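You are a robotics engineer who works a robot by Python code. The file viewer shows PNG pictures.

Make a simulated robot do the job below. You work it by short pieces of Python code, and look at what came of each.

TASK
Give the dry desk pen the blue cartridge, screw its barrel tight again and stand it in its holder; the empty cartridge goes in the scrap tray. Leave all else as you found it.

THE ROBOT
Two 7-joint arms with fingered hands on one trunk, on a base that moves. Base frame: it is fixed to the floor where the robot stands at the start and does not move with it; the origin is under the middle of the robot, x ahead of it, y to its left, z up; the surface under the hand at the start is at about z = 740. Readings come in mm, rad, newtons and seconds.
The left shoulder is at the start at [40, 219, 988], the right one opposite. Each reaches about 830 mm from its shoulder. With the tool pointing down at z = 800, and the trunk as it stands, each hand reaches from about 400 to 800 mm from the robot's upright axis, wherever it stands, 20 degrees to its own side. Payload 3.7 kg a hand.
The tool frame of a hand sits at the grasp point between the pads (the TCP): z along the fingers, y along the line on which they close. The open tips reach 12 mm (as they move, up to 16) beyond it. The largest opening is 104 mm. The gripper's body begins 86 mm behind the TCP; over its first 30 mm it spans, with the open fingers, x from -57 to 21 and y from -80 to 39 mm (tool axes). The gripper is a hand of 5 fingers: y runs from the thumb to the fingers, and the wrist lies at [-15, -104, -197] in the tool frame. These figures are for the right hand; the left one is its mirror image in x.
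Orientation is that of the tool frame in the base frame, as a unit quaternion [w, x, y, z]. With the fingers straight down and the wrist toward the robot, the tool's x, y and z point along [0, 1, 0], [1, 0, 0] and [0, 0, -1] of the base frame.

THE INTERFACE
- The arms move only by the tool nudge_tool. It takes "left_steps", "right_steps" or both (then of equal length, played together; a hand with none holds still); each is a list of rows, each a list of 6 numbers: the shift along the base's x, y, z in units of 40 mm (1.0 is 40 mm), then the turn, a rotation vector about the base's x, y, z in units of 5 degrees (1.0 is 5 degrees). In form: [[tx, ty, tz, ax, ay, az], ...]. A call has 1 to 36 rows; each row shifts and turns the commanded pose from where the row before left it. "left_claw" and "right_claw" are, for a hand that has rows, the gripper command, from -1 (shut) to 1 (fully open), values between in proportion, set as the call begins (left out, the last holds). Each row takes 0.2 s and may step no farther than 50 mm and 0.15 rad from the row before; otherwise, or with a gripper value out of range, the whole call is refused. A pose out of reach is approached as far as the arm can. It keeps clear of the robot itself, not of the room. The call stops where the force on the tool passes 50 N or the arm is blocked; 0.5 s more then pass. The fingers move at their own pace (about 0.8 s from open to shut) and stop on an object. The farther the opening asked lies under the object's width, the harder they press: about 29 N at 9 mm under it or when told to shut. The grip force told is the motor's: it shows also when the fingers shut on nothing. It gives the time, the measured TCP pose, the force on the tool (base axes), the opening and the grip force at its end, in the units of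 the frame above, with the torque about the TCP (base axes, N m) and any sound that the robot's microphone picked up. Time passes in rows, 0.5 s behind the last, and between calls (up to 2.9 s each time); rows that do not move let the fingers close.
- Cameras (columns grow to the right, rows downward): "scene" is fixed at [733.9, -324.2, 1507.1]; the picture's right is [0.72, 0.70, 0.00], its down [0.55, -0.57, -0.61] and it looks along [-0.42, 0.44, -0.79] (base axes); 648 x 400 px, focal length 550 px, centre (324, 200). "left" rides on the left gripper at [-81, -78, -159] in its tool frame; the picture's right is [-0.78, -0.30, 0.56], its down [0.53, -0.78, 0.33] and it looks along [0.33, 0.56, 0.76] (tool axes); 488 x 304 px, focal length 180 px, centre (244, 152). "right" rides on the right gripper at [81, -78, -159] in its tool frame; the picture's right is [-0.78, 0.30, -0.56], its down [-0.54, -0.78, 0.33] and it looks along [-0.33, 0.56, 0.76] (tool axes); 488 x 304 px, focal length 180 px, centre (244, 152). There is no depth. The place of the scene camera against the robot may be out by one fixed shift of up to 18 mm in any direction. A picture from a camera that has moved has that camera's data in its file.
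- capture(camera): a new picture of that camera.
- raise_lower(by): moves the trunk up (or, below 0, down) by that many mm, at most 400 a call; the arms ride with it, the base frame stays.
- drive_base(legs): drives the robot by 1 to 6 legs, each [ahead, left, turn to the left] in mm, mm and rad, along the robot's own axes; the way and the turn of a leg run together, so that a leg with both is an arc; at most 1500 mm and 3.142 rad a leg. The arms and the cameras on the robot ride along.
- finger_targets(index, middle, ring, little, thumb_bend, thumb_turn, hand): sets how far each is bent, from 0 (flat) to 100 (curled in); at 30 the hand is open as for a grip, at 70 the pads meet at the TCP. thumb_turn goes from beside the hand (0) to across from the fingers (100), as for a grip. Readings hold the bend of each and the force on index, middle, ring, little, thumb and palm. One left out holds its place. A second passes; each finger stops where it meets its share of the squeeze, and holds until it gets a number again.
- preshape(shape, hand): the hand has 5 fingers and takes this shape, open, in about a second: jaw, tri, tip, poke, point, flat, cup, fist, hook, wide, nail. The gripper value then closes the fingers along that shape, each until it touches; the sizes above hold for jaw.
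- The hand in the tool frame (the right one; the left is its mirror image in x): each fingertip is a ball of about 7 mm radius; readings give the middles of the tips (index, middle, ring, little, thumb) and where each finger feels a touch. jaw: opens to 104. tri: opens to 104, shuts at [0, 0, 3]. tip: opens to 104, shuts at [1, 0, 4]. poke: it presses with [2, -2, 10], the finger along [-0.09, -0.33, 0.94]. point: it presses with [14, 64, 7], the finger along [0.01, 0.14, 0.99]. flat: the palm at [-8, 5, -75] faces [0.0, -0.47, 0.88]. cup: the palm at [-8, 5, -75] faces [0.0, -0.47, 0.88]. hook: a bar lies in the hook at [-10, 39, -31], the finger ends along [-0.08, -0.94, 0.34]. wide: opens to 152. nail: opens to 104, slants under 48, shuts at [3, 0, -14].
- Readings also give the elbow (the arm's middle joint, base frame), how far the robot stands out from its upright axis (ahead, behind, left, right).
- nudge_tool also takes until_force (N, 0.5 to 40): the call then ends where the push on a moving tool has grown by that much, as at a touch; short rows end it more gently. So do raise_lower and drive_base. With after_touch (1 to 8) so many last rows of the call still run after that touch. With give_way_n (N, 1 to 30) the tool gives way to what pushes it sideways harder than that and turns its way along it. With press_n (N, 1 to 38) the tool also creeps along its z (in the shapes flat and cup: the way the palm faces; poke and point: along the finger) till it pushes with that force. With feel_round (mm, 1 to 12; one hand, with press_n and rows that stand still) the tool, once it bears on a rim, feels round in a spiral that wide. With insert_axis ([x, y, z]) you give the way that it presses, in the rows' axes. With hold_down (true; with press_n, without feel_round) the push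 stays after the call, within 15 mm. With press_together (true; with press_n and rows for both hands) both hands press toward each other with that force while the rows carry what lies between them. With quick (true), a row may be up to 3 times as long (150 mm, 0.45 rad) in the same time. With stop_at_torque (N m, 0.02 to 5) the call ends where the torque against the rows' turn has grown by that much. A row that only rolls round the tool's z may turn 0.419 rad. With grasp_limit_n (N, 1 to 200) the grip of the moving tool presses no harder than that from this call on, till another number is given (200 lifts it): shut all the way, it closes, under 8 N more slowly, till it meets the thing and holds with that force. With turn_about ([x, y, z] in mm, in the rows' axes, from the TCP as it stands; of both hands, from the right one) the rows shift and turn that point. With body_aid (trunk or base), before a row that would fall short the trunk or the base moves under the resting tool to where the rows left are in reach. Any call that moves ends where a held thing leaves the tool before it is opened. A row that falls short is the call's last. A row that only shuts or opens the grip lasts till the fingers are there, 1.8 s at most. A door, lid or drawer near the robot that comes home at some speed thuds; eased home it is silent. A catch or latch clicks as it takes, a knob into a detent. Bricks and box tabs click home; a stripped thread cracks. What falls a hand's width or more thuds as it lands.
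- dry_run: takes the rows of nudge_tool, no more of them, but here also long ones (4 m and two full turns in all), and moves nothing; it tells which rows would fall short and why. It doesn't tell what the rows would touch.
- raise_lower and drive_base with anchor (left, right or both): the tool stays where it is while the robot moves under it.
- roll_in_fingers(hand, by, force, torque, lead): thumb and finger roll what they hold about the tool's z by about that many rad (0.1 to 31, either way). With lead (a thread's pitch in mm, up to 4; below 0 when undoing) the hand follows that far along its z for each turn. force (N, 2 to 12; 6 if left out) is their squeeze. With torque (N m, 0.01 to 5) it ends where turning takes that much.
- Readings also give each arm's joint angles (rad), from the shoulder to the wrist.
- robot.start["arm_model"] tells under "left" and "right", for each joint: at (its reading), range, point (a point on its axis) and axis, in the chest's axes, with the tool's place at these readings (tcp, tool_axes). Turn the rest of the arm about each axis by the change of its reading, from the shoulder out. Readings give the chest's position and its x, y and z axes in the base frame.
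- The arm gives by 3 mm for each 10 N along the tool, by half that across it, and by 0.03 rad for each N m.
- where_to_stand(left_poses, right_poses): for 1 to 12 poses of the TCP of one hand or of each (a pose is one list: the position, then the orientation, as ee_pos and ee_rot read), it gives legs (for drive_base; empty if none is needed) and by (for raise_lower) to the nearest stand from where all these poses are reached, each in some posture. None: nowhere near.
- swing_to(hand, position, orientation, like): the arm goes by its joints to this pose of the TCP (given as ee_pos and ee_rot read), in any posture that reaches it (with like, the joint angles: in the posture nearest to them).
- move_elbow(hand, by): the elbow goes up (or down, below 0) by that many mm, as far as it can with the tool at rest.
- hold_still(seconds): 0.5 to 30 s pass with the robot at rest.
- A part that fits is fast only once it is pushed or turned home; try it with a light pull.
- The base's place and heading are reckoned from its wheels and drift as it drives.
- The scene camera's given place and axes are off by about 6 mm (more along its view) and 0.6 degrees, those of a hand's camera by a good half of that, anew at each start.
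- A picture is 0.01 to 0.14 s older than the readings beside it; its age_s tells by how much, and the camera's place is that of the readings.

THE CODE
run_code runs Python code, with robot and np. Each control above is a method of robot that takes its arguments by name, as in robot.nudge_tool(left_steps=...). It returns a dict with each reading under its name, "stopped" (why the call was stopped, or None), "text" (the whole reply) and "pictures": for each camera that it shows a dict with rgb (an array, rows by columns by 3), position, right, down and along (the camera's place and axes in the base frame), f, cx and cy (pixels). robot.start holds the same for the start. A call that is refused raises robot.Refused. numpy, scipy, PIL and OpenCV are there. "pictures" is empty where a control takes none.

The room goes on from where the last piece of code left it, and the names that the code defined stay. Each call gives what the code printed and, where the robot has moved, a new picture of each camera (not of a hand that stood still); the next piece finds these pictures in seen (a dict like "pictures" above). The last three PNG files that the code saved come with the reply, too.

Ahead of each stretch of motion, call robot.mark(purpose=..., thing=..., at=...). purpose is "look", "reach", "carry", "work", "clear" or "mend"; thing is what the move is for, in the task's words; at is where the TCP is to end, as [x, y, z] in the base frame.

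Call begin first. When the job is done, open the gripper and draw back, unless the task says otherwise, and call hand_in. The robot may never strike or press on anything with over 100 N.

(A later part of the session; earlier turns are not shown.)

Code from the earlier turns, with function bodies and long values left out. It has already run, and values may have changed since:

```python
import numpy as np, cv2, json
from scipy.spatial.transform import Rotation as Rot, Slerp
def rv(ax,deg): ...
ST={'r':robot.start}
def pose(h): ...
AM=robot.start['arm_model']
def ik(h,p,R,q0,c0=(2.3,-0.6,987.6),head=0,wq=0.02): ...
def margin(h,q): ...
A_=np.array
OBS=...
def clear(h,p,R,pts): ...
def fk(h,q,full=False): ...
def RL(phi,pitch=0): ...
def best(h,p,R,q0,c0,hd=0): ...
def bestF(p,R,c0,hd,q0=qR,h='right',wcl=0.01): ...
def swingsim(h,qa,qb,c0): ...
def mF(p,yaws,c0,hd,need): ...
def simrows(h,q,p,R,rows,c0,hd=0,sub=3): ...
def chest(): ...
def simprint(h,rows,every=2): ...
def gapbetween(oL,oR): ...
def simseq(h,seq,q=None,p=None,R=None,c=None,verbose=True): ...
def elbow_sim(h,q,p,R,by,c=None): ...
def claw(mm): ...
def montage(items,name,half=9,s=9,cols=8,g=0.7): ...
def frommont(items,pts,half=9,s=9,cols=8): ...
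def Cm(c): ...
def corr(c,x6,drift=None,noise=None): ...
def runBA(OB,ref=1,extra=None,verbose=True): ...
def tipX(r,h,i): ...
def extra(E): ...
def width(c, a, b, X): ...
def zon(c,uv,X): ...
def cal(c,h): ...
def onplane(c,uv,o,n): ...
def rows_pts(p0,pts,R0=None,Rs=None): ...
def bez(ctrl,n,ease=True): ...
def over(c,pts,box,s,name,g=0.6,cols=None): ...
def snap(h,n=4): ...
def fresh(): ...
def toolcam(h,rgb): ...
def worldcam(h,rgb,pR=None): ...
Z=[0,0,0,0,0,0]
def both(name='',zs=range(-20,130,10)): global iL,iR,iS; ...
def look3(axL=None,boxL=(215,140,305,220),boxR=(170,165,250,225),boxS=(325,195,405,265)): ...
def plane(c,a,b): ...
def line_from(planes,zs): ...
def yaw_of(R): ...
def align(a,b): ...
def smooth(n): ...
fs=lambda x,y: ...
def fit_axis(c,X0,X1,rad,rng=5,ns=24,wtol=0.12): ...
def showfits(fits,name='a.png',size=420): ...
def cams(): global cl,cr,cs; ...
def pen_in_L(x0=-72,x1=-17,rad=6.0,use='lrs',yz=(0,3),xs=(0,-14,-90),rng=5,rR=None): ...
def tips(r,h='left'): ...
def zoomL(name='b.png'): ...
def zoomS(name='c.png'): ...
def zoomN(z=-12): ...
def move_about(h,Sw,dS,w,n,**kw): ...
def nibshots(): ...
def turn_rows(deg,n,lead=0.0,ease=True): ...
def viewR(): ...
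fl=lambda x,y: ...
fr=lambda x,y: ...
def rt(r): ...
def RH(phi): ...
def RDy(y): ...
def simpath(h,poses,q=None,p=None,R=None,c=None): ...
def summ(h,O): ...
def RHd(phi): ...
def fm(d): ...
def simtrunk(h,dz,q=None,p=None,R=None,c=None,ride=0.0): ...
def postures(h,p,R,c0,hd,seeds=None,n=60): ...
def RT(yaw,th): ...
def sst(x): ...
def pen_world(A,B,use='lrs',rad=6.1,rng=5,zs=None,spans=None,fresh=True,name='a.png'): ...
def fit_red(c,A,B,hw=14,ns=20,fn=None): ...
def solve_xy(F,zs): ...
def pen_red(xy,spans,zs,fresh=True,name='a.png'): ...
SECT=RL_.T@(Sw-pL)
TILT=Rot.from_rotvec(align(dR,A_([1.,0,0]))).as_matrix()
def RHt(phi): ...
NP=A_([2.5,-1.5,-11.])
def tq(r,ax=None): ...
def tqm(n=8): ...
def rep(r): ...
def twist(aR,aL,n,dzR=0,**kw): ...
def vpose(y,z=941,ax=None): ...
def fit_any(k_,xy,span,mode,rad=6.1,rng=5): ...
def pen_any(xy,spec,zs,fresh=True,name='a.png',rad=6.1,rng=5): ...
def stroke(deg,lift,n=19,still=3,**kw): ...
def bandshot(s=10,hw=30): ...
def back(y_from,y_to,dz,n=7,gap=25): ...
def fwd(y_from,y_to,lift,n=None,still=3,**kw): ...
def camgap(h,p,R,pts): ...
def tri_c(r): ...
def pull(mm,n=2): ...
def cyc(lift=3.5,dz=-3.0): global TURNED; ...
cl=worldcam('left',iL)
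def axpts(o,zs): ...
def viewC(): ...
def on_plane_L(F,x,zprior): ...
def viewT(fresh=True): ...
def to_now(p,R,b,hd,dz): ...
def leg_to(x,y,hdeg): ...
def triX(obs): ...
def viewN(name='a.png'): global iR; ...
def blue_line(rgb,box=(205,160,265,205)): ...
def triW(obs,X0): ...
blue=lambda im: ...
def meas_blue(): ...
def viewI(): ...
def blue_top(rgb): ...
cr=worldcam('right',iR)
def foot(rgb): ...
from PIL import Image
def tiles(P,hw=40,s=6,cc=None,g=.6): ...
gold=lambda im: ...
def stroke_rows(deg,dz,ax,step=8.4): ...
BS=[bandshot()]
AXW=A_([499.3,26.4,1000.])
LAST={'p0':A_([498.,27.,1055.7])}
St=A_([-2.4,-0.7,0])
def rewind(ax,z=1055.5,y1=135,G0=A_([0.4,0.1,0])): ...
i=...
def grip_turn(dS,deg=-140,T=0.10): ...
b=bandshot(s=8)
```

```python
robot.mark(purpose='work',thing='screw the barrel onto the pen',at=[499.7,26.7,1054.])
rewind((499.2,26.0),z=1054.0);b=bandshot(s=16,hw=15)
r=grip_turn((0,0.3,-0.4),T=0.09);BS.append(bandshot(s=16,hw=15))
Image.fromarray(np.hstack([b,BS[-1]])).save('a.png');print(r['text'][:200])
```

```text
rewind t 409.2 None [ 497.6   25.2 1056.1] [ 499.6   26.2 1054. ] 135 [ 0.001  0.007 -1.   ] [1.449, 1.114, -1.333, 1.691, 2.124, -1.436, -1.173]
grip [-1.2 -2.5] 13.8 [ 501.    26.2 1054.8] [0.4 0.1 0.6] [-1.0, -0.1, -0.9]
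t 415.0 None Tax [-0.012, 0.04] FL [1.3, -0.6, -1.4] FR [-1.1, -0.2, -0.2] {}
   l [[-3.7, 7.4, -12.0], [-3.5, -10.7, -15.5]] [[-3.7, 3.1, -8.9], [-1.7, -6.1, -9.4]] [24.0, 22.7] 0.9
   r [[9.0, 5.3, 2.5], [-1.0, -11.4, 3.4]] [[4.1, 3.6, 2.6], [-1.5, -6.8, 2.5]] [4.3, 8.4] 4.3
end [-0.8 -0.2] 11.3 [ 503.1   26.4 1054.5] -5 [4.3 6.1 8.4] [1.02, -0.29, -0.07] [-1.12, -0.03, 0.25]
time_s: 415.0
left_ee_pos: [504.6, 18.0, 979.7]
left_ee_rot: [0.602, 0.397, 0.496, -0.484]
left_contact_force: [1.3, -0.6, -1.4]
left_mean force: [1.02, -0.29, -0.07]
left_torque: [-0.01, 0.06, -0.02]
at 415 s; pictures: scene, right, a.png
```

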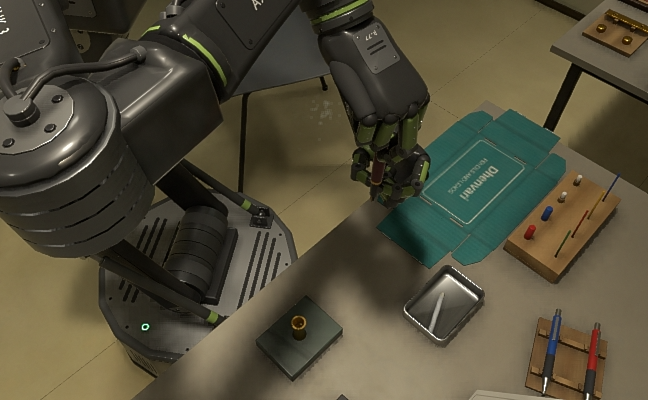

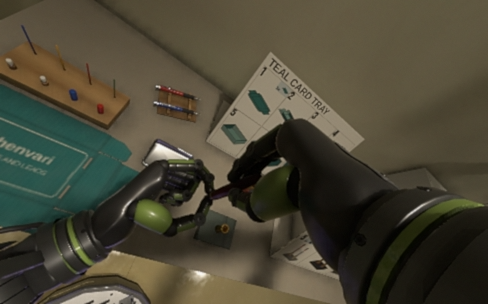

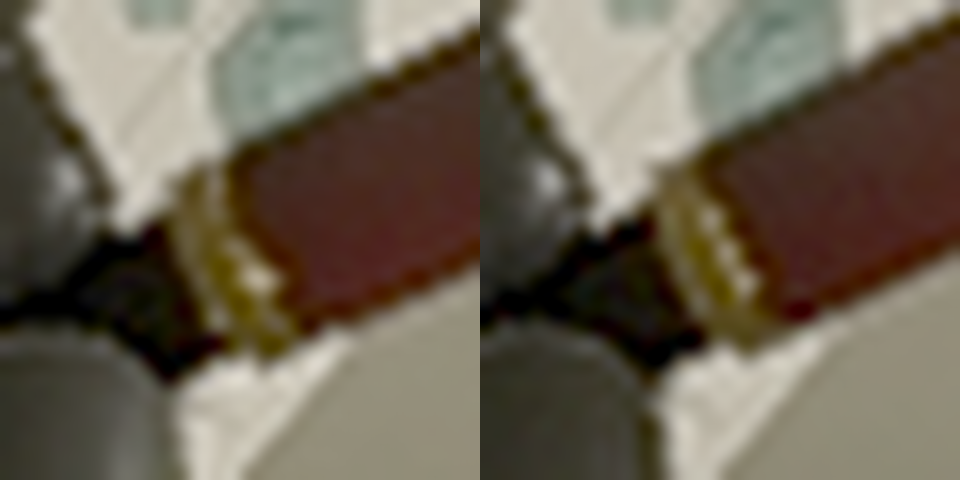

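```python
r=robot.hold_still(seconds=1.5);print(r['text']);ST['r']=r;print(tq(r,A_([501,26.5,1000])))
```

```text
time_s: 416.5
left_ee_pos: [504.8, 18.0, 979.6]
left_ee_rot: [0.602, 0.397, 0.496, -0.484]
left_contact_force: [0.0, 0.5, 0.2]
left_mean force: [1.03, -0.15, 0.04]
left_torque: [0.0, 0.04, -0.04]
left_finger_gap: 0.9
left_finger_force: 24.9
left_shape: nail
left_bend: [75.0, 100.0, 100.0, 100.0, 50.0, 100.0]
left_finger forces: [24.0, 0.0, 0.1, 0.0, 22.9, 0.0]
left_fingertips: [[-3.7, 7.4, -12.0], [8.2, -2.4, -58.0], [24.5, -4.6, -65.0], [37.4, -5.1, -70.3], [-3.5, -10.7, -15.5]]
left_touch: [[-4.2, 3.1, -8.9], -, -, -, [-0.9, -6.4, -9.4]]
left_joint angles: [0.967, 0.003, -1.723, 1.114, 0.948, 0.531, 1.792]
left_elbow: [131.6, 327.6, 1045.6]
right_ee_pos: [503.8, 27.0, 1054.1]
right_ee_rot: [0.002, 0.737, 0.676, -0.002]
right_contact_force: [-0.5, -0.2, -0.8]
right_mean force: [-0.6, -0.21, -0.13]
right_torque: [0.0, -0.01, 0.03]
right_finger_gap: 5.8
right_finger_force: 9.9
right_shape: tri
right_bend: [71.0, 70.0, 100.0, 100.0, 65.0, 100.0]
right_finger forces: [6.3, 7.3, 0.0, 0.0, 8.5, 0.0]
right_fingertips: [[9.0, 5.3, 2.5], [-8.1, 7.3, 4.4], [-24.7, -4.9, -65.9], [-38.2, -5.8, -71.4], [-0.3, -13.1, 2.0]]
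right_touch: [[5.3, 3.0, 3.2], [-4.5, 5.3, 3.4], -, -, [-0.5, -7.9, 3.2]]
right_joint angles: [1.574, 0.99, -1.477, 2.253, 1.014, -1.873, 1.85]
right_elbow: [465.3, -258.5, 1231.3]
trunk travel left (down, up): [-465.0, 6.0]
robot x, y, heading: [0.9, -8.5, 0.612]
stands out: [496.0, 293.0, 271.0, 540.0]
chest position: [7.2, -8.4, 1226.9]
chest axes: [[0.8158, 0.5783, -0.0025], [-0.5783, 0.8158, 0.0018], [0.0031, 0.0, 1.0]]
[-0.038, 0.03]
at 416 s; pictures: scene
```

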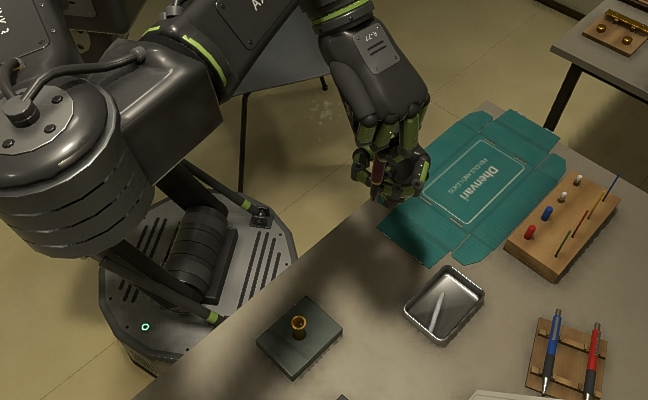

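```python
AXW=A_([500.5,26.3,1000.])
robot.mark(purpose='work',thing='screw the barrel onto the pen',at=[500.,26.5,1054.])
rewind((501.0,26.2),z=1054.0);b=bandshot(s=16,hw=15)
r=grip_turn((-1.5,0.2,-0.2),T=0.045);BS.append(bandshot(s=16,hw=15))
Image.fromarray(np.hstack([b,BS[-1]])).save('a.png');print(r['text'][:200])
```

```text
rewind t 419.3 None [ 501.6   25.8 1056.7] [ 501.4   26.4 1054. ] 135 [-0.002  0.01  -1.   ] [1.504, 1.112, -1.4, 1.669, 2.154, -1.431, -1.199]
grip [ 1.1 -0.2] 12.2 [ 502.7   26.2 1056.1] [1.4 2.2 3.3] [-0.1, 0.2, 0.6]
t 422.6 stopped in row 6 (right hand): the torque grew by the amount asked; the commanded pose is now the measured one Tax [-0.015, 0.051] FL [0.3, 0.5, -1.9] FR [-1.8, -1.1, 1.7] {}
   l [[-3.7, 7.4, -12.0], [-2.9, -11.5, -14.6]] [[-3.9, 3.2, -10.2], [-0.9, -5.8, -8.4]] [25.1, 22.2] 0.6
   r [[9.1, 9.7, 4.3], [-0.7, -9.7, 3.4]] [[6.0, 6.7, 4.4], [0.9, -4.6, 3.1]] [8.0, 9.1] 4.2
end [1.7 1.3] 11.2 [ 499.3   28.3 1055.8] 95 [8.  3.5 9.1] None None
time_s: 422.6
left_ee_pos: [504.9, 18.3, 979.2]
left_ee_rot: [0.602, 0.397, 0.496, -0.484]
left_contact_force: [0.3, 0.5, -1.9]
left_torque: [-0.08, 0.06, -0.02]
left_finger_gap: 0.6
left_finger_force
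at 423 s; pictures: scene, right, a.png
```

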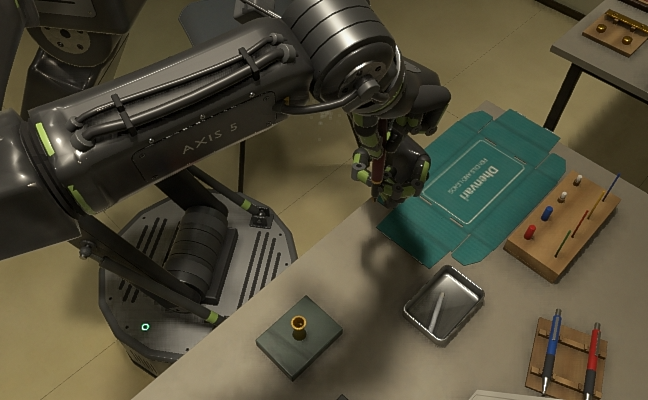

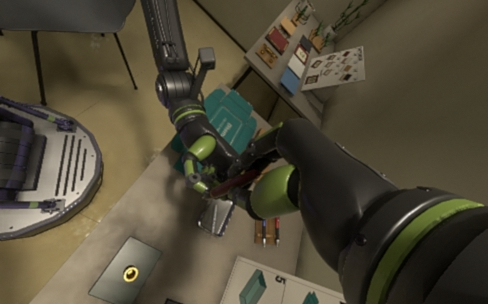

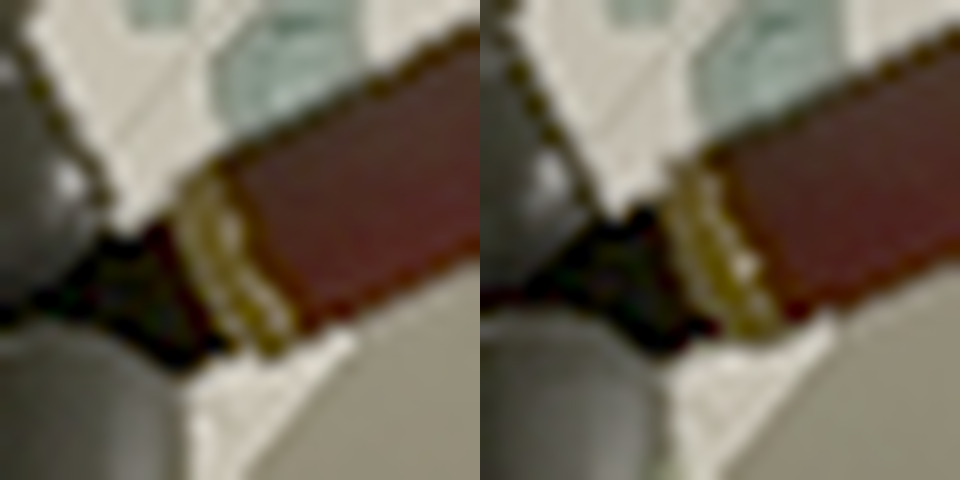

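```python
r=robot.hold_still(seconds=0.5);rep(r);print(r['left_mean force'],r['right_mean force'])
cams();Image.fromarray(tiles([499.3,26.9,985],hw=30,s=8,g=.5)).save('a.png')
print(TILT)
```

```text
t 423.1 None Tax [-0.027, 0.05] FL [1.6, 0.1, -1.8] FR [-0.8, -0.4, 2.2] {}
   l [[-3.7, 7.4, -12.0], [-2.9, -11.5, -14.6]] [[-3.8, 3.0, -10.1], [-1.2, -5.9, -9.3]] [25.1, 22.4] 0.7
   r [[10.2, 10.0, 4.5], [-0.7, -9.7, 3.4]] [[7.0, 5.6, 3.8], [0.3, -4.8, 3.2]] [8.0, 8.9] 4.3
[1.09, 0.9, -1.36] [-0.85, -0.45, 1.43]
[[ 9.97360487e-01  1.99472097e-02  6.98152341e-02]
 [-1.99472097e-02  9.99800792e-01 -6.97229733e-04]
 [-6.98152341e-02 -6.97229733e-04  9.97559696e-01]]
at 423 s; pictures: scene, a.png
```

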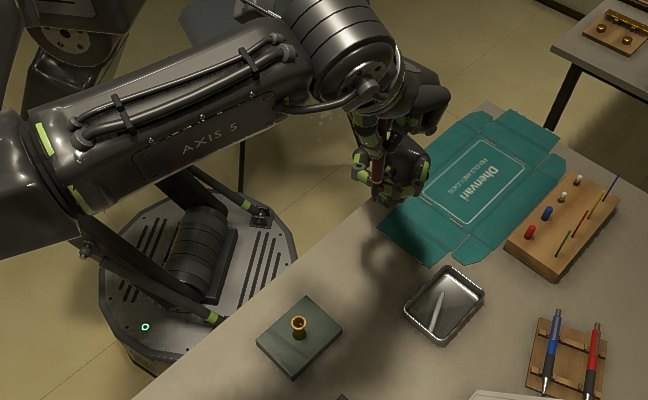

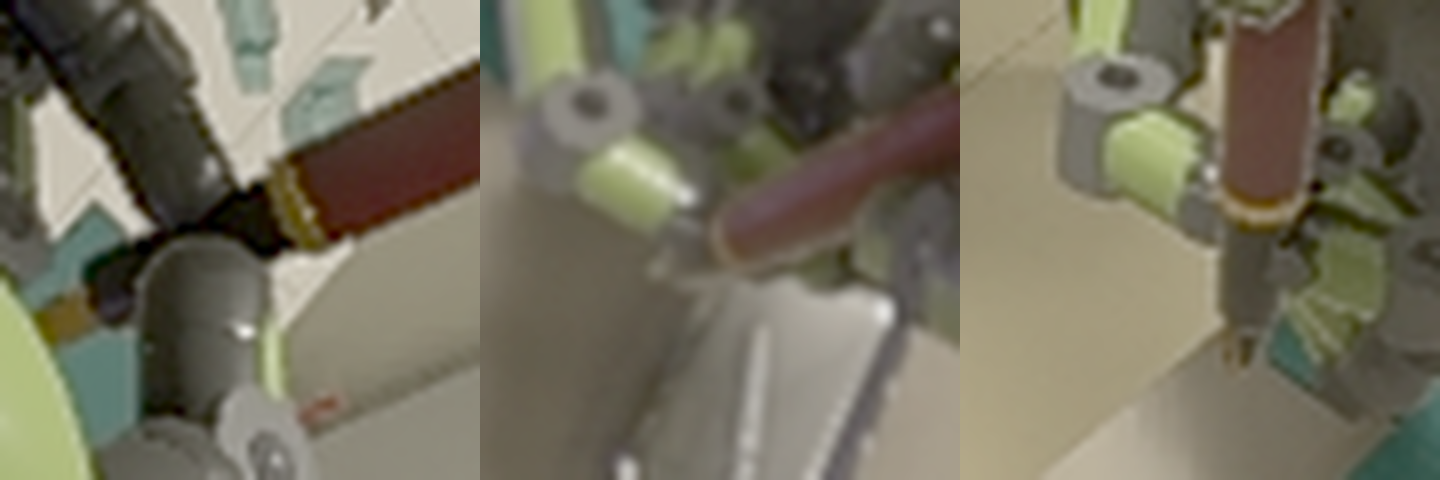

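```python
print(OBS.keys())
PEN=A_([500.,27.,1054.])
def vh_path(phi,d1=48,n=14,yawlead=1.0):
    p,R=pose('right');y0=yaw_of(R);s=smooth(n);pts=[];Rs=[]
    for k in s:
        y=y0+(phi-90-y0)*min(1,k*yawlead);Rk=RT(y,90*k)@Rot.from_rotvec(Rot.from_matrix(TILT).as_rotvec()*k).as_matrix()
        Rs.append(Rk);pts.append(p+(PEN-p)*k-Rk@(A_([NP[0]*k,NP[1]*k,NP[2]*k+d1*sst(k*1.1)])))
    return rows_pts(p,pts,R,Rs),pts,Rs
for phi in (110,125):
    rows,pts,Rs=vh_path(phi,n=18)
    print(phi,np.abs(A_(rows)[:,3:]).max(),np.linalg.norm(A_(rows)[:,3:],axis=1).max())
    o=simprint('right',rows,3);print(robot.dry_run(right_steps=rows)['text'])
```

```text
dict_keys(['sk', 'skback', 'ct', 'cab', 'wall'])
110 1.1672344543436894 1.655669188094409
0 [ 501.   27. 1056.] [ 1.5   1.3  -1.41  1.94  1.87 -1.07 -0.39] m 0.57 e 0.0 elb [ 424. -348. 1224.] wr [ 531.  -76. 1252.] cl 237 low 1034
3 [ 502.   27. 1058.] [ 1.48  1.29 -1.41  1.85  2.   -1.08 -0.26] m 0.66 e 0.0 elb [ 424. -348. 1222.] wr [ 556.  -86. 1243.] cl 227 low 1036
6 [ 508.   24. 1065.] [ 1.41  1.34 -1.41  1.76  2.22 -1.02 -0.15] m 0.65 e 0.0 elb [ 415. -360. 1218.] wr [ 583. -119. 1220.] cl 208 low 1043
9 [ 519.   14. 1069.] [ 1.28  1.45 -1.43  1.73  2.55 -0.86 -0.17] m 0.31 e 0.0 elb [ 392. -386. 1215.] wr [ 587. -171. 1174.] cl 165 low 1038
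12 [ 523.   -0. 1064.] [-0.24  1.44 -0.04  1.79  2.86 -0.69 -0.29] m 0.0 e 0.0 elb [ 354. -416. 1182.] wr [ 557. -217. 1109.] cl 98 low 1023
15 [ 518.   -7. 1054.] [-0.47  1.13  0.2   1.87  2.86 -0.58 -0.29] m 0.0 e 0.0 elb [ 296. -425. 1102.] wr [ 509. -230. 1047.] cl 88 low 989
17 [ 514.   -7. 1049.] [-0.48  0.97  0.22  1.9   2.86 -0.53 -0.32] m 0.0 e 0.0 elb [ 264. -417. 1063.] wr [ 483. -226. 1018.] cl 96 low 960
every row is in reach
right fingertips at the last pose, as now bent (base frame): [[522.0, 0.0, 1058.0], [517.0, -1.0, 1039.0], [531.0, -69.0, 1019.0], [532.0, -73.0, 1006.0], [503.0, -7.0, 1047.0]]
125 1.210071140159441 1.5361460498839914
0 [ 501.   27. 1056.] [ 1.5   1.29 -1.41  1.94  1.87 -1.08 -0.4 ] m 0.57 e 0.0 elb [ 424. -348. 1224.] wr [ 531.  -76. 1252.] cl 237 low 1034
3 [ 502.   27. 1058.] [ 1.47  1.28 -1.41  1.82  2.02 -1.11 -0.31] m 0.69 e 0.0 elb [ 427. -344. 1221.] wr [ 562.  -84. 1243.] cl 226 low 1036
6 [ 508.   25. 1065.] [ 1.41  1.29 -1.41  1.69  2.26 -1.1  -0.24] m 0.61 e 0.0 elb [ 424. -348. 1216.] wr [ 596. -111. 1220.] cl 205 low 1043
9 [ 520.   17. 1069.] [ 1.29  1.35 -1.41  1.6   2.57 -1.03 -0.25] m 0.29 e 0.0 elb [ 411. -364. 1207.] wr [ 616. -156. 1174.] cl 162 low 1038
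12 [ 528.    5. 1064.] [ 0.65  1.39 -0.89  1.58  2.86 -0.95 -0.32] m 0.0 e 0.0 elb [ 388. -385. 1178.] wr [ 605. -200. 1109.] cl 95 low 1023
15 [ 5.250e+02 -1.000e+00  1.054e+03] [-0.07  1.19 -0.15  1.63  2.86 -0.89 -0.26] m 0.0 e 0.0 elb [ 344. -397. 1108.] wr [ 570. -220. 1047.] cl 54 low 989
17 [ 522.   -2. 1049.] [-0.18  1.07 -0.03  1.66  2.86 -0.86 -0.25] m 0.0 e 0.0 elb [ 320. -396. 1075.] wr [ 549. -222. 1018.] cl 54 low 960
every row is in reach
right fingertips at the last pose, as now bent (base frame): [[528.0, 6.0, 1058.0], [524.0, 5.0, 1039.0], [555.0, -57.0, 1019.0], [557.0, -61.0, 1006.0], [512.0, -5.0, 1047.0]]
at 423 s; pictures: scene
```

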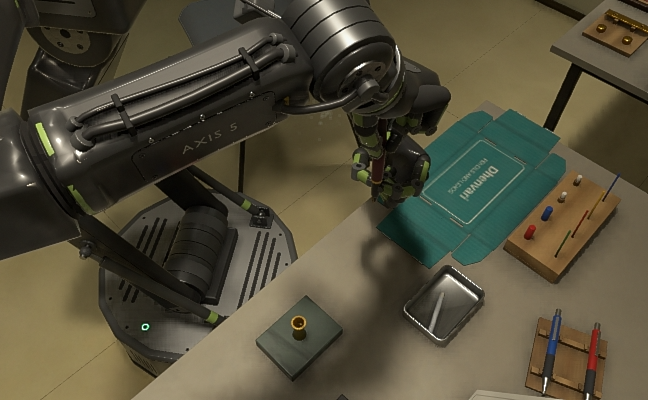

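```python
wT=Rot.from_matrix(TILT).as_rotvec()
def vh_path(phi,d1=48,n=18,ya=(0,1),ta=(0,1),ymid=0):
    p,R=pose('right');y0=yaw_of(R);s=np.arange(1,n+1)/n;pts=[];Rs=[]
    f=lambda k,ab:(lambda x:0.5*x+0.5*sst(x))(np.clip((k-ab[0])/(ab[1]-ab[0]),0,1))
    for k in s:
        kt=f(k,ta);y=y0+(phi-90-y0)*f(k,ya)+ymid*np.sin(np.pi*kt);Rk=RT(y,90*kt)@Rot.from_rotvec(wT*kt).as_matrix()
        Rs.append(Rk);pts.append(p+(PEN-p)*k-Rk@(A_([NP[0]*kt,NP[1]*kt,NP[2]*kt+d1*sst(k)])))
    return rows_pts(p,pts,R,Rs),pts,Rs
p,R=pose('right');c0,hd=chest()
for phi in (85,95,105,115):
  for ya,ta in (((0,1),(0,1)),((0,.6),(0.2,1)),((0,.45),(0.35,1))):
    rows,pts,Rs=vh_path(phi,n=22,ya=ya,ta=ta)
    o=simrows('right',ST['r']['right_joint angles'],p,R,rows,c0,hd);Q=A_([x[0] for x in o])
    print(phi,ya,'maxrow',np.linalg.norm(A_(rows)[:,3:],axis=1).max().round(2),'dq',np.abs(np.diff(Q,axis=0)).max().round(2),summ('right',o))
print(AM['right']['range'])
```

```text
85 (0, 1) maxrow 1.55 dq 0.55 {'m': np.float64(0.0), 'e': np.float64(0.194), 'cl': 148, 'low': 960, 'elb': [179.0, -451.0, 1092.0], 'q': [2.21, 2.31, -2.57, 2.34, 2.86, -0.01, -0.34]}
85 (0, 0.6) maxrow 2.1 dq 2.24 {'m': np.float64(0.0), 'e': np.float64(0.164), 'cl': 190, 'low': 960, 'elb': [360.0, -414.0, 1213.0], 'q': [1.61, 1.56, -2.55, 2.25, 1.77, 1.0, 0.94]}
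85 (0, 0.45) maxrow 2.5 dq 2.24 {'m': np.float64(0.0), 'e': np.float64(0.156), 'cl': 190, 'low': 960, 'elb': [360.0, -414.0, 1213.0], 'q': [1.62, 1.56, -2.55, 2.25, 1.77, 1.0, 0.94]}
95 (0, 1) maxrow 1.47 dq 0.87 {'m': np.float64(0.0), 'e': np.float64(0.172), 'cl': 125, 'low': 960, 'elb': [206.0, -453.0, 1101.0], 'q': [2.24, 2.22, -2.57, 2.23, 2.86, -0.19, -0.28]}
95 (0, 0.6) maxrow 1.94 dq 2.01 {'m': np.float64(0.0), 'e': np.float64(0.009), 'cl': 151, 'low': 960, 'elb': [349.0, -423.0, 1212.0], 'q': [1.72, 1.61, -2.57, 2.12, 1.48, 0.81, 1.26]}
95 (0, 0.45) maxrow 2.25 dq 1.95 {'m': np.float64(0.0), 'e': np.float64(0.024), 'cl': 151, 'low': 960, 'elb': [349.0, -423.0, 1212.0], 'q': [1.72, 1.61, -2.57, 2.12, 1.48, 0.81, 1.26]}
105 (0, 1) maxrow 1.39 dq 1.51 {'m': np.float64(0.0), 'e': np.float64(0.0), 'cl': 100, 'low': 960, 'elb': [246.0, -419.0, 1057.0], 'q': [-0.54, 0.92, 0.26, 1.98, 2.86, -0.43, -0.35]}
105 (0, 0.6) maxrow 1.8 dq 0.82 {'m': np.float64(0.0), 'e': np.float64(0.177), 'cl': 113, 'low': 960, 'elb': [233.0, -452.0, 1113.0], 'q': [2.27, 2.13, -2.57, 2.12, 2.86, -0.37, -0.22]}
105 (0, 0.45) maxrow 2.0 dq 0.75 {'m': np.float64(0.0), 'e': np.float64(0.177), 'cl': 113, 'low': 960, 'elb': [233.0, -452.0, 1113.0], 'q': [2.27, 2.13, -2.57, 2.12, 2.86, -0.37, -0.22]}
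115 (0, 1) maxrow 1.32 dq 0.63 {'m': np.float64(0.0), 'e': np.float64(0.0), 'cl': 75, 'low': 960, 'elb': [283.0, -412.0, 1068.0], 'q': [-0.4, 1.01, 0.15, 1.82, 2.86, -0.64, -0.29]}
115 (0, 0.6) maxrow 1.66 dq 0.56 {'m': np.float64(0.0), 'e': np.float64(0.208), 'cl': 80, 'low': 960, 'elb': [259.0, -450.0, 1126.0], 'q': [2.3, 2.04, -2.57, 2.02, 2.86, -0.55, -0.17]}
115 (0, 0.45) maxrow 1.74 dq 0.61 {'m': np.float64(0.0), 'e': np.float64(0.208), 'cl': 80, 'low': 960, 'elb': [259.0, -450.0, 1126.0], 'q': [2.3, 2.04, -2.57, 2.02, 2.86, -0.55, -0.17]}
[[-1.15192, 2.96706], [-0.40143, 2.56563], [-2.56563, 2.56563], [0.03491, 2.51327], [-2.86234, 2.86234], [-2.00713, 2.00713], [-3.00197, 3.00197]]
at 423 s; pictures: none, as the robot has not moved
```

```python
rng=np.random.default_rng(0);lo,hi=A_(AM['right']['range']).T
def fam(p,R,c0,hd,N=60):
    out=[]
    for i in range(N):
        q0=A_([0.3,0.8,-0.3,1.8,2.2,-0.7,-0.3])+rng.normal(0,1,7)*[0.8,0.4,0.8,0.3,1.2,0.6,1.0]
        q,e,pts=ik('right',p,R,q0,c0,hd)
        if e<2e-3: out.append((pts[3][2],q,pts,margin('right',q),min(clear('right',p,R,pts).values())))
    out.sort(key=lambda x:x[0]);return out
def showfam(name,p,R,c0,hd):
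    o=fam(p,R,c0,hd);print(name,len(o));last={}
    for z,q,pts,m,cl_ in o:
        key=(q[5]>0,q[1]>np.pi/2)
        if key in last and z-last[key]<35: continue
        last[key]=z;print('   elb',pts[3].round(),q.round(2),'m',round(m,2),'cl',cl_)
def hpose(phi,P): R=RHt(phi);return A_(P,float)-R@NP,R
for phi in (90,110,130): showfam(('pen',phi),*hpose(phi,PEN),c0,hd)
showfam('V95',p,R,c0,hd)
```

```text
('pen', 90) 59
   elb [ 132. -230.  919.] [-0.26  0.08  0.45  2.21  1.36 -0.71  0.61] m 0.31 cl 197
   elb [ 170. -332.  959.] [-0.4   0.44  0.25  2.21  1.38 -0.31  0.78] m 0.31 cl 197
   elb [ 215. -387. 1007.] [-0.46  0.72  0.12  2.21  0.21 -0.04  2.08] m 0.31 cl 197
   elb [ 218. -389. 1011.] [-0.46  0.73  0.11  2.2   2.86  0.04 -0.56] m 0.0 cl 197
   elb [ 260. -414. 1056.] [-0.48  0.95 -0.01  2.21  1.78  0.25  0.63] m 0.31 cl 197
   elb [ 317. -422. 1121.] [-0.4   1.23 -0.25  2.21  1.76  0.55  0.78] m 0.31 cl 197
   elb [ 350. -413. 1158.] [-0.13  1.39 -0.61  2.21 -1.35 -0.72 -2.3 ] m 0.31 cl 197
   elb [ 364. -406. 1174.] [ 0.23  1.44 -1.01  2.2   1.8   0.8   0.87] m 0.31 cl 197
   elb [ 403. -375. 1219.] [ 1.66  1.38 -2.56  2.2   1.86  1.03  0.94] m 0.01 cl 197
('pen', 110) 54
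   elb [ 194. -195.  914.] [-0.03  0.1   0.61  1.99  1.58 -1.22  0.47] m 0.5 cl 135
   elb [232. -18. 955.] [ 0.44 -0.31  1.14  1.99  1.18 -1.88  0.35] m 0.09 cl 135
   elb [ 227. -344.  974.] [-0.28  0.6   0.27  1.99 -1.09  0.64 -2.84] m 0.16 cl 135
   elb [ 244. -371. 1000.] [-0.32  0.73  0.2   1.99  2.25 -0.52  0.16] m 0.53 cl 135
   elb [ 267. -396. 1037.] [-0.36  0.89  0.11  1.99  2.63 -0.41 -0.15] m 0.23 cl 135
   elb [ 331. -417. 1131.] [-0.31  1.28 -0.23  1.99  0.69  0.45  1.95] m 0.53 cl 135
   elb [ 375. -400. 1194.] [ 0.76  1.48 -1.47  1.99  1.13  0.67  1.63] m 0.53 cl 135
('pen', 130) 56
   elb [ 263. -161.  926.] [ 0.21  0.13  0.66  1.72  1.65 -1.66  0.43] m 0.35 cl 93
   elb [ 264. -154.  927.] [ 0.23  0.11  0.69  1.72 -1.51  1.68 -2.71] m 0.3 cl 93
   elb [ 278. -299.  964.] [-0.02  0.57  0.27  1.72  2.1  -1.15  0.27] m 0.76 cl 93
   elb [ 295. -339.  997.] [-0.07  0.75  0.13  1.72 -0.82  1.   -3.  ] m 0.0 cl 93
   elb [ 297. -342. 1001.] [-0.07  0.76  0.12  1.72  2.35 -0.98  0.12] m 0.51 cl 93
   elb [ 316. -368. 1037.] [-0.08  0.93 -0.03  1.72  2.59 -0.87 -0.05] m 0.27 cl 93
   elb [ 334. -383. 1072.] [-0.05  1.07 -0.19  1.72  2.84 -0.81 -0.23] m 0.03 cl 93
   elb [ 378. -387. 1152.] [ 0.39  1.34 -0.9   1.72 -2.86 -0.81 -0.69] m 0.0 cl 93
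   elb [ 406. -369. 1201.] [ 1.34  1.36 -2.01  1.72  0.62  0.9   2.19] m 0.56 cl 93
V95 58
   elb [ 404. -221. 1028.] [ 0.6   0.62  0.03  1.97  1.29 -1.93 -0.42] m 0.07 cl 162
   elb [ 418. -291. 1085.] [ 0.65  0.92 -0.23  1.97  1.5  -1.61 -0.37] m 0.4 cl 163
   elb [ 422. -320. 1125.] [ 0.74  1.08 -0.44  1.97  1.6  -1.43 -0.36] m 0.55 cl 179
   elb [ 424. -337. 1165.] [ 0.93  1.2  -0.71  1.97  1.7  -1.28 -0.38] m 0.55 cl 201
   elb [ 424. -347. 1201.] [ 1.23  1.28 -1.09  1.97  1.79 -1.15 -0.4 ] m 0.55 cl 225
   elb [ 422. -351. 1248.] [ 1.78  1.3  -1.74  1.97  1.91 -0.99 -0.45] m 0.55 cl 251
   elb [ 420. -350. 1265.] [-1.15  1.86  1.16  1.97 -1.18  0.93  2.66] m 0.0 cl 261
   elb [ 420. -350. 1265.] [-1.15  1.86  1.16  1.97  1.96 -0.93 -0.48] m 0.0 cl 261
   elb [ 415. -342. 1311.] [ 2.37  1.19 -2.46  1.97  2.13 -0.78 -0.58] m 0.11 cl 282
   elb [ 415. -342. 1312.] [-0.77  1.95  0.68  1.97  2.13 -0.78 -0.58] m 0.38 cl 282
   elb [ 413. -337. 1326.] [ 2.45  1.15 -2.57  1.97 -0.95  0.73  2.52] m 0.0 cl 287
   elb [ 408. -325. 1355.] [-0.59  2.09  0.4   1.97  2.35 -0.65 -0.74] m 0.48 cl 297
   elb [ 309.   71. 1385.] [ 2.16 -0.4   2.19  1.97  1.61  1.55  0.7 ] m 0.0 cl 298
   elb [ 398. -296. 1400.] [-0.49  2.26  0.19  1.97  2.71 -0.53 -1.03] m 0.16 cl 298
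at 423 s; pictures: none, as the robot has not moved
```

```python
def vh_path(phi,d1=48,n=18,ya=(0,1),ta=(0,1),da=(0,0.35),p=None,R=None):
    if p is None: p,R=pose('right')
    y0=yaw_of(R);s=np.arange(1,n+1)/n;pts=[];Rs=[]
    f=lambda k,ab:(lambda x:0.5*x+0.5*sst(x))(np.clip((k-ab[0])/(ab[1]-ab[0]),0,1))
    for k in s:
        kt=f(k,ta);y=y0+(phi-90-y0)*f(k,ya);Rk=RT(y,90*kt)@Rot.from_rotvec(wT*kt).as_matrix()
        u=A_([np.cos(np.radians(y+90)),np.sin(np.radians(y+90)),0])
        Rs.append(Rk);pts.append(p+(PEN-p)*k-Rk@(NP*kt)-u*d1*f(k,da))
    return rows_pts(p,pts,R,Rs),pts,Rs
for q0 in ([0.65,0.92,-0.23,1.97,1.5,-1.61,-0.37],[0.74,1.08,-0.44,1.97,1.6,-1.43,-0.36]):
  q0=ik('right',p,R,q0,c0,hd)[0]
  for phi in (110,120,130):
    rows,pts,Rs=vh_path(phi,n=18)
    o=simrows('right',q0,p,R,rows,c0,hd);Q=A_([x[0] for x in o])
    print(phi,'maxrow',np.linalg.norm(A_(rows)[:,3:],axis=1).max().round(2),'dq',np.abs(np.diff(Q,axis=0)).max().round(2),summ('right',o))
HOLD=A_([498,-101.8,868.])
for dz in (0,-100):
  for phi in (70,85,100): showfam(('holder',dz,phi),*hpose(phi,HOLD),c0+[0,0,dz],hd)
```

```text
110 maxrow 1.66 dq 0.11 {'m': np.float64(0.36), 'e': np.float64(0.0), 'cl': 80, 'low': 938, 'elb': [210.0, -302.0, 946.0], 'q': [-0.21, 0.42, 0.52, 1.91, 1.93, -0.98, 0.37]}
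120 maxrow 1.57 dq 0.1 {'m': np.float64(0.34), 'e': np.float64(0.0), 'cl': 61, 'low': 937, 'elb': [253.0, -308.0, 959.0], 'q': [-0.11, 0.53, 0.44, 1.75, 2.06, -1.12, 0.3]}
130 maxrow 1.5 dq 0.09 {'m': np.float64(0.32), 'e': np.float64(0.0), 'cl': 47, 'low': 932, 'elb': [295.0, -304.0, 974.0], 'q': [0.02, 0.62, 0.33, 1.57, 2.16, -1.27, 0.23]}
110 maxrow 1.66 dq 0.16 {'m': np.float64(0.49), 'e': np.float64(0.0), 'cl': 80, 'low': 962, 'elb': [236.0, -384.0, 1010.0], 'q': [-0.39, 0.74, 0.34, 1.91, 2.37, -0.66, 0.08]}
120 maxrow 1.57 dq 0.13 {'m': np.float64(0.39), 'e': np.float64(0.0), 'cl': 61, 'low': 964, 'elb': [276.0, -377.0, 1020.0], 'q': [-0.24, 0.83, 0.24, 1.75, 2.47, -0.85, 0.03]}
130 maxrow 1.5 dq 0.1 {'m': np.float64(0.34), 'e': np.float64(0.0), 'cl': 47, 'low': 964, 'elb': [315.0, -360.0, 1028.0], 'q': [-0.05, 0.88, 0.09, 1.57, 2.52, -1.06, 0.01]}
('holder', 0, 70) 57
   elb [  82. -128.  924.] [-0.18 -0.3   1.    1.68  1.8  -1.03 -0.3 ] m 0.1 cl 110
   elb [  97. -337.  970.] [-0.61  0.31  0.23  1.68  0.09  0.51  1.91] m 0.55 cl 110
   elb [250.   4. 973.] [ 0.61 -0.34  2.05  1.68  1.09 -1.84 -0.4 ] m 0.07 cl 110
   elb [ 176. -402. 1018.] [-0.63  0.69 -0.13  1.68  0.95  0.72  1.28] m 0.52 cl 110
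   elb [ 284. -411. 1068.] [-0.36  1.06 -0.74  1.68  1.44  1.13  1.08] m 0.79 cl 110
   elb [ 398. -341. 1105.] [ 0.69  1.12 -2.16  1.68  1.86  1.63  1.12] m 0.37 cl 110
   elb [ 423. -306. 1109.] [ 0.91  1.02 -2.5   1.68 -1.14 -1.78 -1.96] m 0.06 cl 110
('holder', 0, 85) 55
   elb [ 116. -177.  915.] [-0.19 -0.11  0.95  1.56  1.81 -1.22 -0.22] m 0.29 cl 73
   elb [ 113. -313.  952.] [-0.49  0.26  0.43  1.56  2.51 -0.78 -0.56] m 0.35 cl 73
   elb [ 255. -418. 1060.] [-0.51  0.98 -0.4   1.56  0.9   0.9   1.52] m 0.64 cl 73
   elb [ 329. -402. 1096.] [-0.1   1.19 -1.07  1.56  1.28  1.17  1.36] m 0.84 cl 73
('holder', 0, 100) 55
   elb [ 195. -142.  913.] [ 0.1  -0.06  1.25  1.4   1.49 -1.72 -0.17] m 0.29 cl 28
   elb [ 158. -314.  948.] [-0.38  0.35  0.47  1.4   2.34 -1.08 -0.4 ] m 0.52 cl 28
   elb [ 184. -366.  984.] [-0.46  0.57  0.21  1.4   2.76 -0.94 -0.65] m 0.1 cl 28
   elb [ 298. -409. 1075.] [-0.31  1.09 -0.6   1.4   0.68  1.02  1.81] m 0.84 cl 28
   elb [ 354. -388. 1105.] [ 0.16  1.22 -1.34  1.4  -2.11 -1.21 -1.51] m 0.76 cl 28
   elb [ 369. -378. 1112.] [ 0.36  1.23 -1.6   1.4   1.13  1.27  1.6 ] m 0.73 cl 28
('holder', -100, 70) 52
   elb [  68. -128.  828.] [-0.23 -0.33  0.98  2.06  1.6  -0.97  0.09] m 0.07 cl 110
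   elb [  53. -300.  864.] [-0.63  0.11  0.51  2.06  2.24 -0.36 -0.26] m 0.45 cl 110
   elb [266.  36. 904.] [ 0.75 -0.39  2.04  2.06  1.06 -1.93 -0.14] m 0.01 cl 110
   elb [  93. -383.  909.] [-0.77  0.42  0.31  2.06  0.48  0.26  1.65] m 0.39 cl 110
   elb [ 225. -451. 1005.] [-0.87  1.01 -0.03  2.06 -1.68 -0.82 -2.2 ] m 0.28 cl 110
   elb [ 230. -451. 1008.] [-0.87  1.03 -0.05  2.06  1.47  0.84  0.94] m 0.28 cl 110
   elb [ 297. -441. 1045.] [-0.75  1.28 -0.34  2.06 -1.52 -1.12 -2.21] m 0.4 cl 110
   elb [ 299. -441. 1046.] [-0.74  1.29 -0.35  2.06  1.62  1.12  0.93] m 0.41 cl 110
   elb [ 394. -380. 1087.] [ 1.21  1.37 -2.55  2.06 -1.31 -1.55 -2.14] m 0.01 cl 110
('holder', -100, 85) 56
   elb [ 131. -123.  815.] [-0.04 -0.23  1.15  1.93  1.56 -1.39  0.15] m 0.17 cl 73
   elb [ 104. -179.  817.] [-0.22 -0.13  0.96  1.93 -1.44  1.16 -3.  ] m 0.0 cl 73
   elb [230. -25. 851.] [ 0.46 -0.31  1.67  1.93  1.22 -1.9   0.06] m 0.1 cl 73
   elb [ 104. -363.  888.] [-0.66  0.38  0.48  1.93  2.5  -0.53 -0.34] m 0.36 cl 73
   elb [ 187. -444.  979.] [-0.86  0.85  0.21  1.93  0.66  0.54  1.71] m 0.29 cl 73
   elb [ 206. -450.  996.] [-0.89  0.93  0.16  1.93 -2.31 -0.6  -1.56] m 0.26 cl 73
   elb [ 244. -454. 1025.] [-0.92  1.09  0.06  1.93  1.06  0.74  1.42] m 0.23 cl 73
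   elb [ 344. -424. 1087.] [-0.45  1.49 -0.72  1.93  1.44  1.16  1.25] m 0.58 cl 73
   elb [ 353. -418. 1091.] [ 0.    1.51 -1.2   1.93 -1.68 -1.2  -1.89] m 0.58 cl 73
('holder', -100, 100) 56
   elb [ 170. -165.  811.] [-0.02 -0.05  1.1   1.77  1.63 -1.57  0.18] m 0.36 cl 28
   elb [ 181. -146.  812.] [ 0.05 -0.08  1.17  1.77 -1.57  1.65 -2.96] m 0.04 cl 28
   elb [ 137. -324.  855.] [-0.45  0.33  0.63  1.77  2.17 -0.99 -0.03] m 0.69 cl 28
   elb [ 154. -383.  898.] [-0.6   0.54  0.47  1.77  2.53 -0.8  -0.27] m 0.33 cl 28
   elb [ 177. -415.  933.] [-0.68  0.71  0.36  1.77  2.85 -0.71 -0.52] m 0.01 cl 28
   elb [ 258. -449. 1022.] [-0.84  1.12  0.1   1.77  0.56  0.78  1.95] m 0.31 cl 28
   elb [ 356. -416. 1095.] [ 0.12  1.52 -1.24  1.77 -2.01 -1.13 -1.56] m 0.74 cl 28
   elb [ 358. -415. 1097.] [ 0.3   1.52 -1.43  1.77  1.14  1.14  1.57] m 0.74 cl 28
at 423 s; pictures: none, as the robot has not moved
```

```python
robot.mark(purpose='reach',thing='barrel, for the final tightening',at=[524.,-5.,1050.])
r=robot.nudge_tool(right_steps=[Z],right_claw=claw(42));rep(r)
r=robot.move_elbow(hand='right',by=-125);rep(r);print(r['right_joint angles'],r['right_elbow'],r['right_ee_pos'])
rows,pts,Rs=vh_path(120,n=18)
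o=simprint('right',rows,4);d=robot.dry_run(right_steps=rows);print(d['text'])
```

```text
t 424.6 None Tax [0.018, 0.019] FL [-0.2, 0.0, 1.0] FR [0.2, -0.5, -0.7] {}
   l [[-3.7, 7.4, -12.0], [-2.9, -11.5, -14.6]] [[-4.1, 2.9, -9.0], [-5.0, -6.8, -9.9]] [11.9, 10.3] 2.0
   r [[8.8, 27.5, 4.1], [0.4, -29.9, 3.7]] None [0.0, 0.1] 43.5
t 426.4 None Tax [-0.011, -0.01] FL [-0.1, 0.0, -0.2] FR [-0.7, -0.6, -0.3] {}
   l [[-3.7, 7.4, -12.0], [-2.9, -11.5, -14.6]] [[-4.1, 3.4, -8.9], [-5.1, -7.0, -10.4]] [11.9, 10.6] 1.6
   r [[8.8, 27.5, 4.1], [0.4, -29.9, 3.7]] None [0.0, 0.0] 43.5
[0.684, 1.009, -0.325, 1.976, 1.553, -1.511, -0.356] [416.3, -307.9, 1106.2] [500.8, 26.9, 1054.5]
0 [ 506.   27. 1054.] [ 0.7   1.   -0.34  1.92  1.56 -1.53 -0.34] m 0.48 e 0.0 elb [ 422. -304. 1105.] wr [ 536.  -76. 1250.] cl 169 low 1032
4 [ 540.   20. 1052.] [ 0.73  0.95 -0.32  1.63  1.68 -1.57 -0.23] m 0.43 e 0.0 elb [ 426. -292. 1101.] wr [ 607.  -99. 1229.] cl 159 low 1030
8 [ 540.    7. 1050.] [ 0.5   0.98 -0.16  1.53  1.91 -1.46 -0.01] m 0.55 e 0.0 elb [ 401. -319. 1082.] wr [ 629. -158. 1172.] cl 128 low 1021
12 [ 5.30e+02 -1.00e+00  1.05e+03] [ 0.08  0.92  0.14  1.62  2.14 -1.21  0.14] m 0.73 e 0.0 elb [ 341. -352. 1042.] wr [ 593. -211. 1095.] cl 80 low 982
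16 [ 521.   -4. 1052.] [-0.16  0.72  0.32  1.73  2.23 -1.01  0.19] m 0.63 e 0.0 elb [ 274. -349.  994.] wr [ 538. -226. 1031.] cl 64 low 949
17 [ 520.   -4. 1052.] [-0.18  0.67  0.34  1.75  2.24 -0.98  0.19] m 0.62 e 0.0 elb [ 262. -345.  986.] wr [ 528. -226. 1021.] cl 67 low 945
every row is in reach
right fingertips at the last pose, as now bent (base frame): [[542.0, 13.0, 1062.0], [542.0, 14.0, 1044.0], [542.0, -54.0, 1024.0], [544.0, -59.0, 1012.0], [492.0, -16.0, 1052.0]]
at 426 s; pictures: scene, right
```

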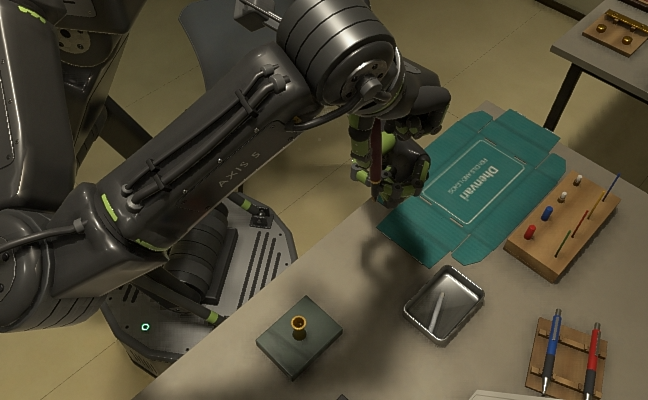

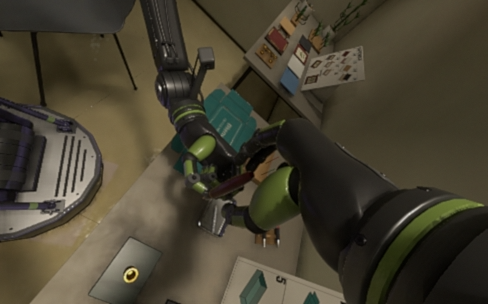

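```python
print(ST['r']['left_finger_force'])
r=robot.nudge_tool(right_steps=rows);rep(r);print(r['right_joint angles'],r['right_elbow'],r['right_ee_pos'],pts[-1].round(1))
p,R=pose('right')
if r['stopped'] is None and np.linalg.norm(p-pts[-1])<6:
    r=robot.preshape(shape='nail',hand='right');rep(r)
cams()
F=[fit_axis(cl,[499,26,1000],[499,26.5,1070],6.1,rng=5),fit_axis(cr,[499,26,1000],[499,26.5,1070],6.1,rng=5)]
showfits(F,'a.png',480);print([(f['off'],f['k'],f['plane'][1].round(2)) for f in F])
X=solve_xy(F,[1000,1054]);p,R=pose('right');print(R.T@(X[1]-p),r['left_finger_force'])
```

```text
10.7
t 430.5 None Tax [-0.026, -0.027] FL [0.1, 0.7, 0.3] FR [-0.1, -0.7, -0.3] {}
   l [[-3.7, 7.4, -12.0], [-2.9, -11.5, -14.6]] [[-4.0, 3.0, -9.0], [-5.1, -7.1, -9.3]] [12.0, 10.5] 1.6
   r [[8.8, 27.5, 4.1], [0.4, -29.9, 3.7]] None [0.0, 0.0] 43.5
[-0.171, 0.674, 0.344, 1.751, 2.231, -0.986, 0.201] [259.9, -341.7, 984.5] [520.7, -3.0, 1051.9] [ 519.8   -4.1 1052.3]
t 431.4 None Tax [0.009, 0.03] FL [0.0, -0.3, 0.0] FR [0.2, 0.2, -0.9] {}
   l [[-3.7, 7.4, -12.0], [-2.9, -11.5, -14.6]] [[-3.6, 3.0, -9.8], [-4.7, -6.8, -9.7]] [11.9, 10.6] 1.6
   r [[1.0, 57.1, 3.3], [0.7, -58.8, 1.8]] None [0.0, 0.1] 97.0
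[((np.float64(0.6), np.float64(5.0)), 1.06, array([-0.8 , -0.59, -0.05])), ((np.float64(0.3), np.float64(-3.8)), 0.94, array([0.98, 0.21, 0.07]))]
z 1000 [499.9  23.9] res [0. 0.]
z 1054 [496.   24.6] res [-0.  0.]
[-0.07851323 -7.48514533 36.51018151] 11.4
at 440 s; pictures: scene, right, a.png
```

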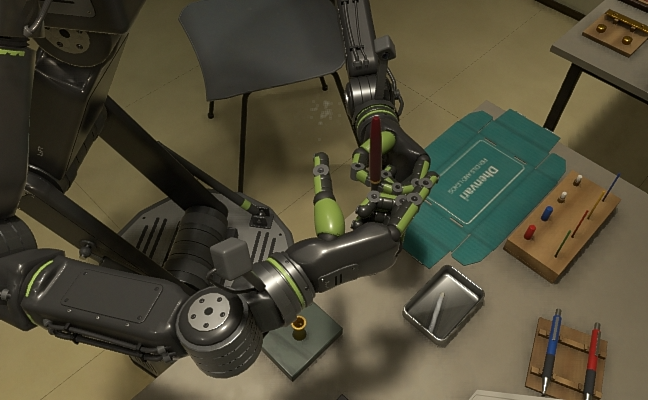

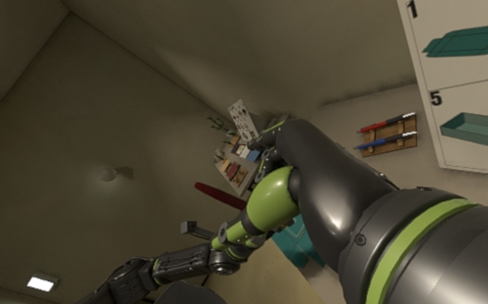

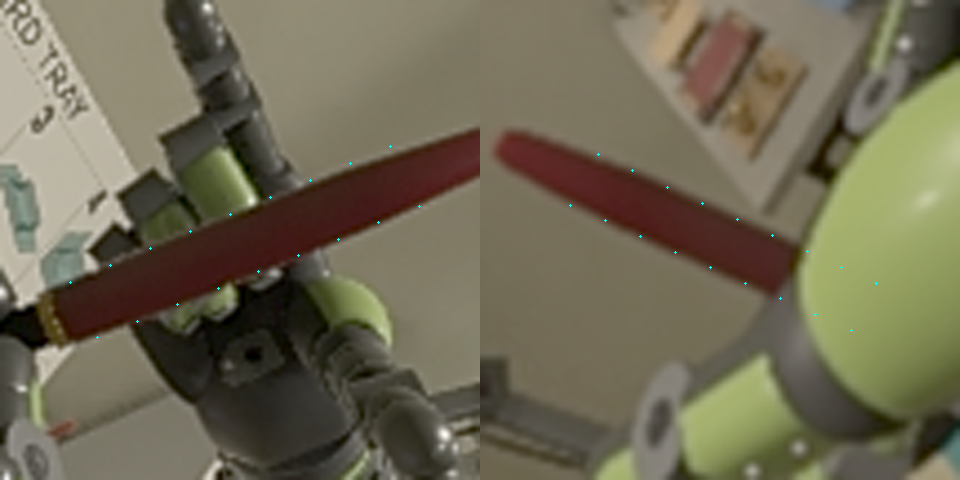

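```python
A0=A_([499.9,23.9,1000.]);A1=A_([496.0,24.6,1054.]);D=(A1-A0)/54;P_=lambda z:A0+D*(z-1000)
F=[fit_axis(cl,P_(998),P_(1082),[6.1,6.2,6.2,5.9,5.3,4.4],rng=3),fit_red(cr,P_(1030),P_(1080))]
showfits(F,'a.png',480);print([(f['off'],f['k'],f['plane'][1].round(2)) for f in F])
X=solve_xy(F,[981,1000,1054,1088]);p,R=pose('right');print(R.T@(X[2]-p),R.T@((X[2]-X[1])/54))
pL,RL_=pose('left');print('section centre by left hand',pL+RL_@SECT, pL+RL_@A_([-4.3,-1.9,-9.7]))
```

```text
[((np.float64(-0.2), np.float64(1.1)), 1.06, array([-0.8 , -0.59, -0.06])), ((np.float64(-0.2), np.float64(-0.3)), (4.5, 19), array([0.98, 0.21, 0.07]))]
z 981 [500.9  24.8] res [ 0. -0.]
z 1000 [499.6  24.6] res [ 0. -0.]
z 1054 [495.9  23.8] res [ 0. -0.]
z 1088 [493.6  23.3] res [ 0. -0.]
[-2.79717209e-02 -7.96521808e+00  3.58873405e+01] [ 0.9974267  -0.04730229  0.08820258]
section centre by left hand [500.20213714  26.49628807 981.0487871 ] [500.59626505  27.68456027 981.85767934]
at 440 s; pictures: a.png
```

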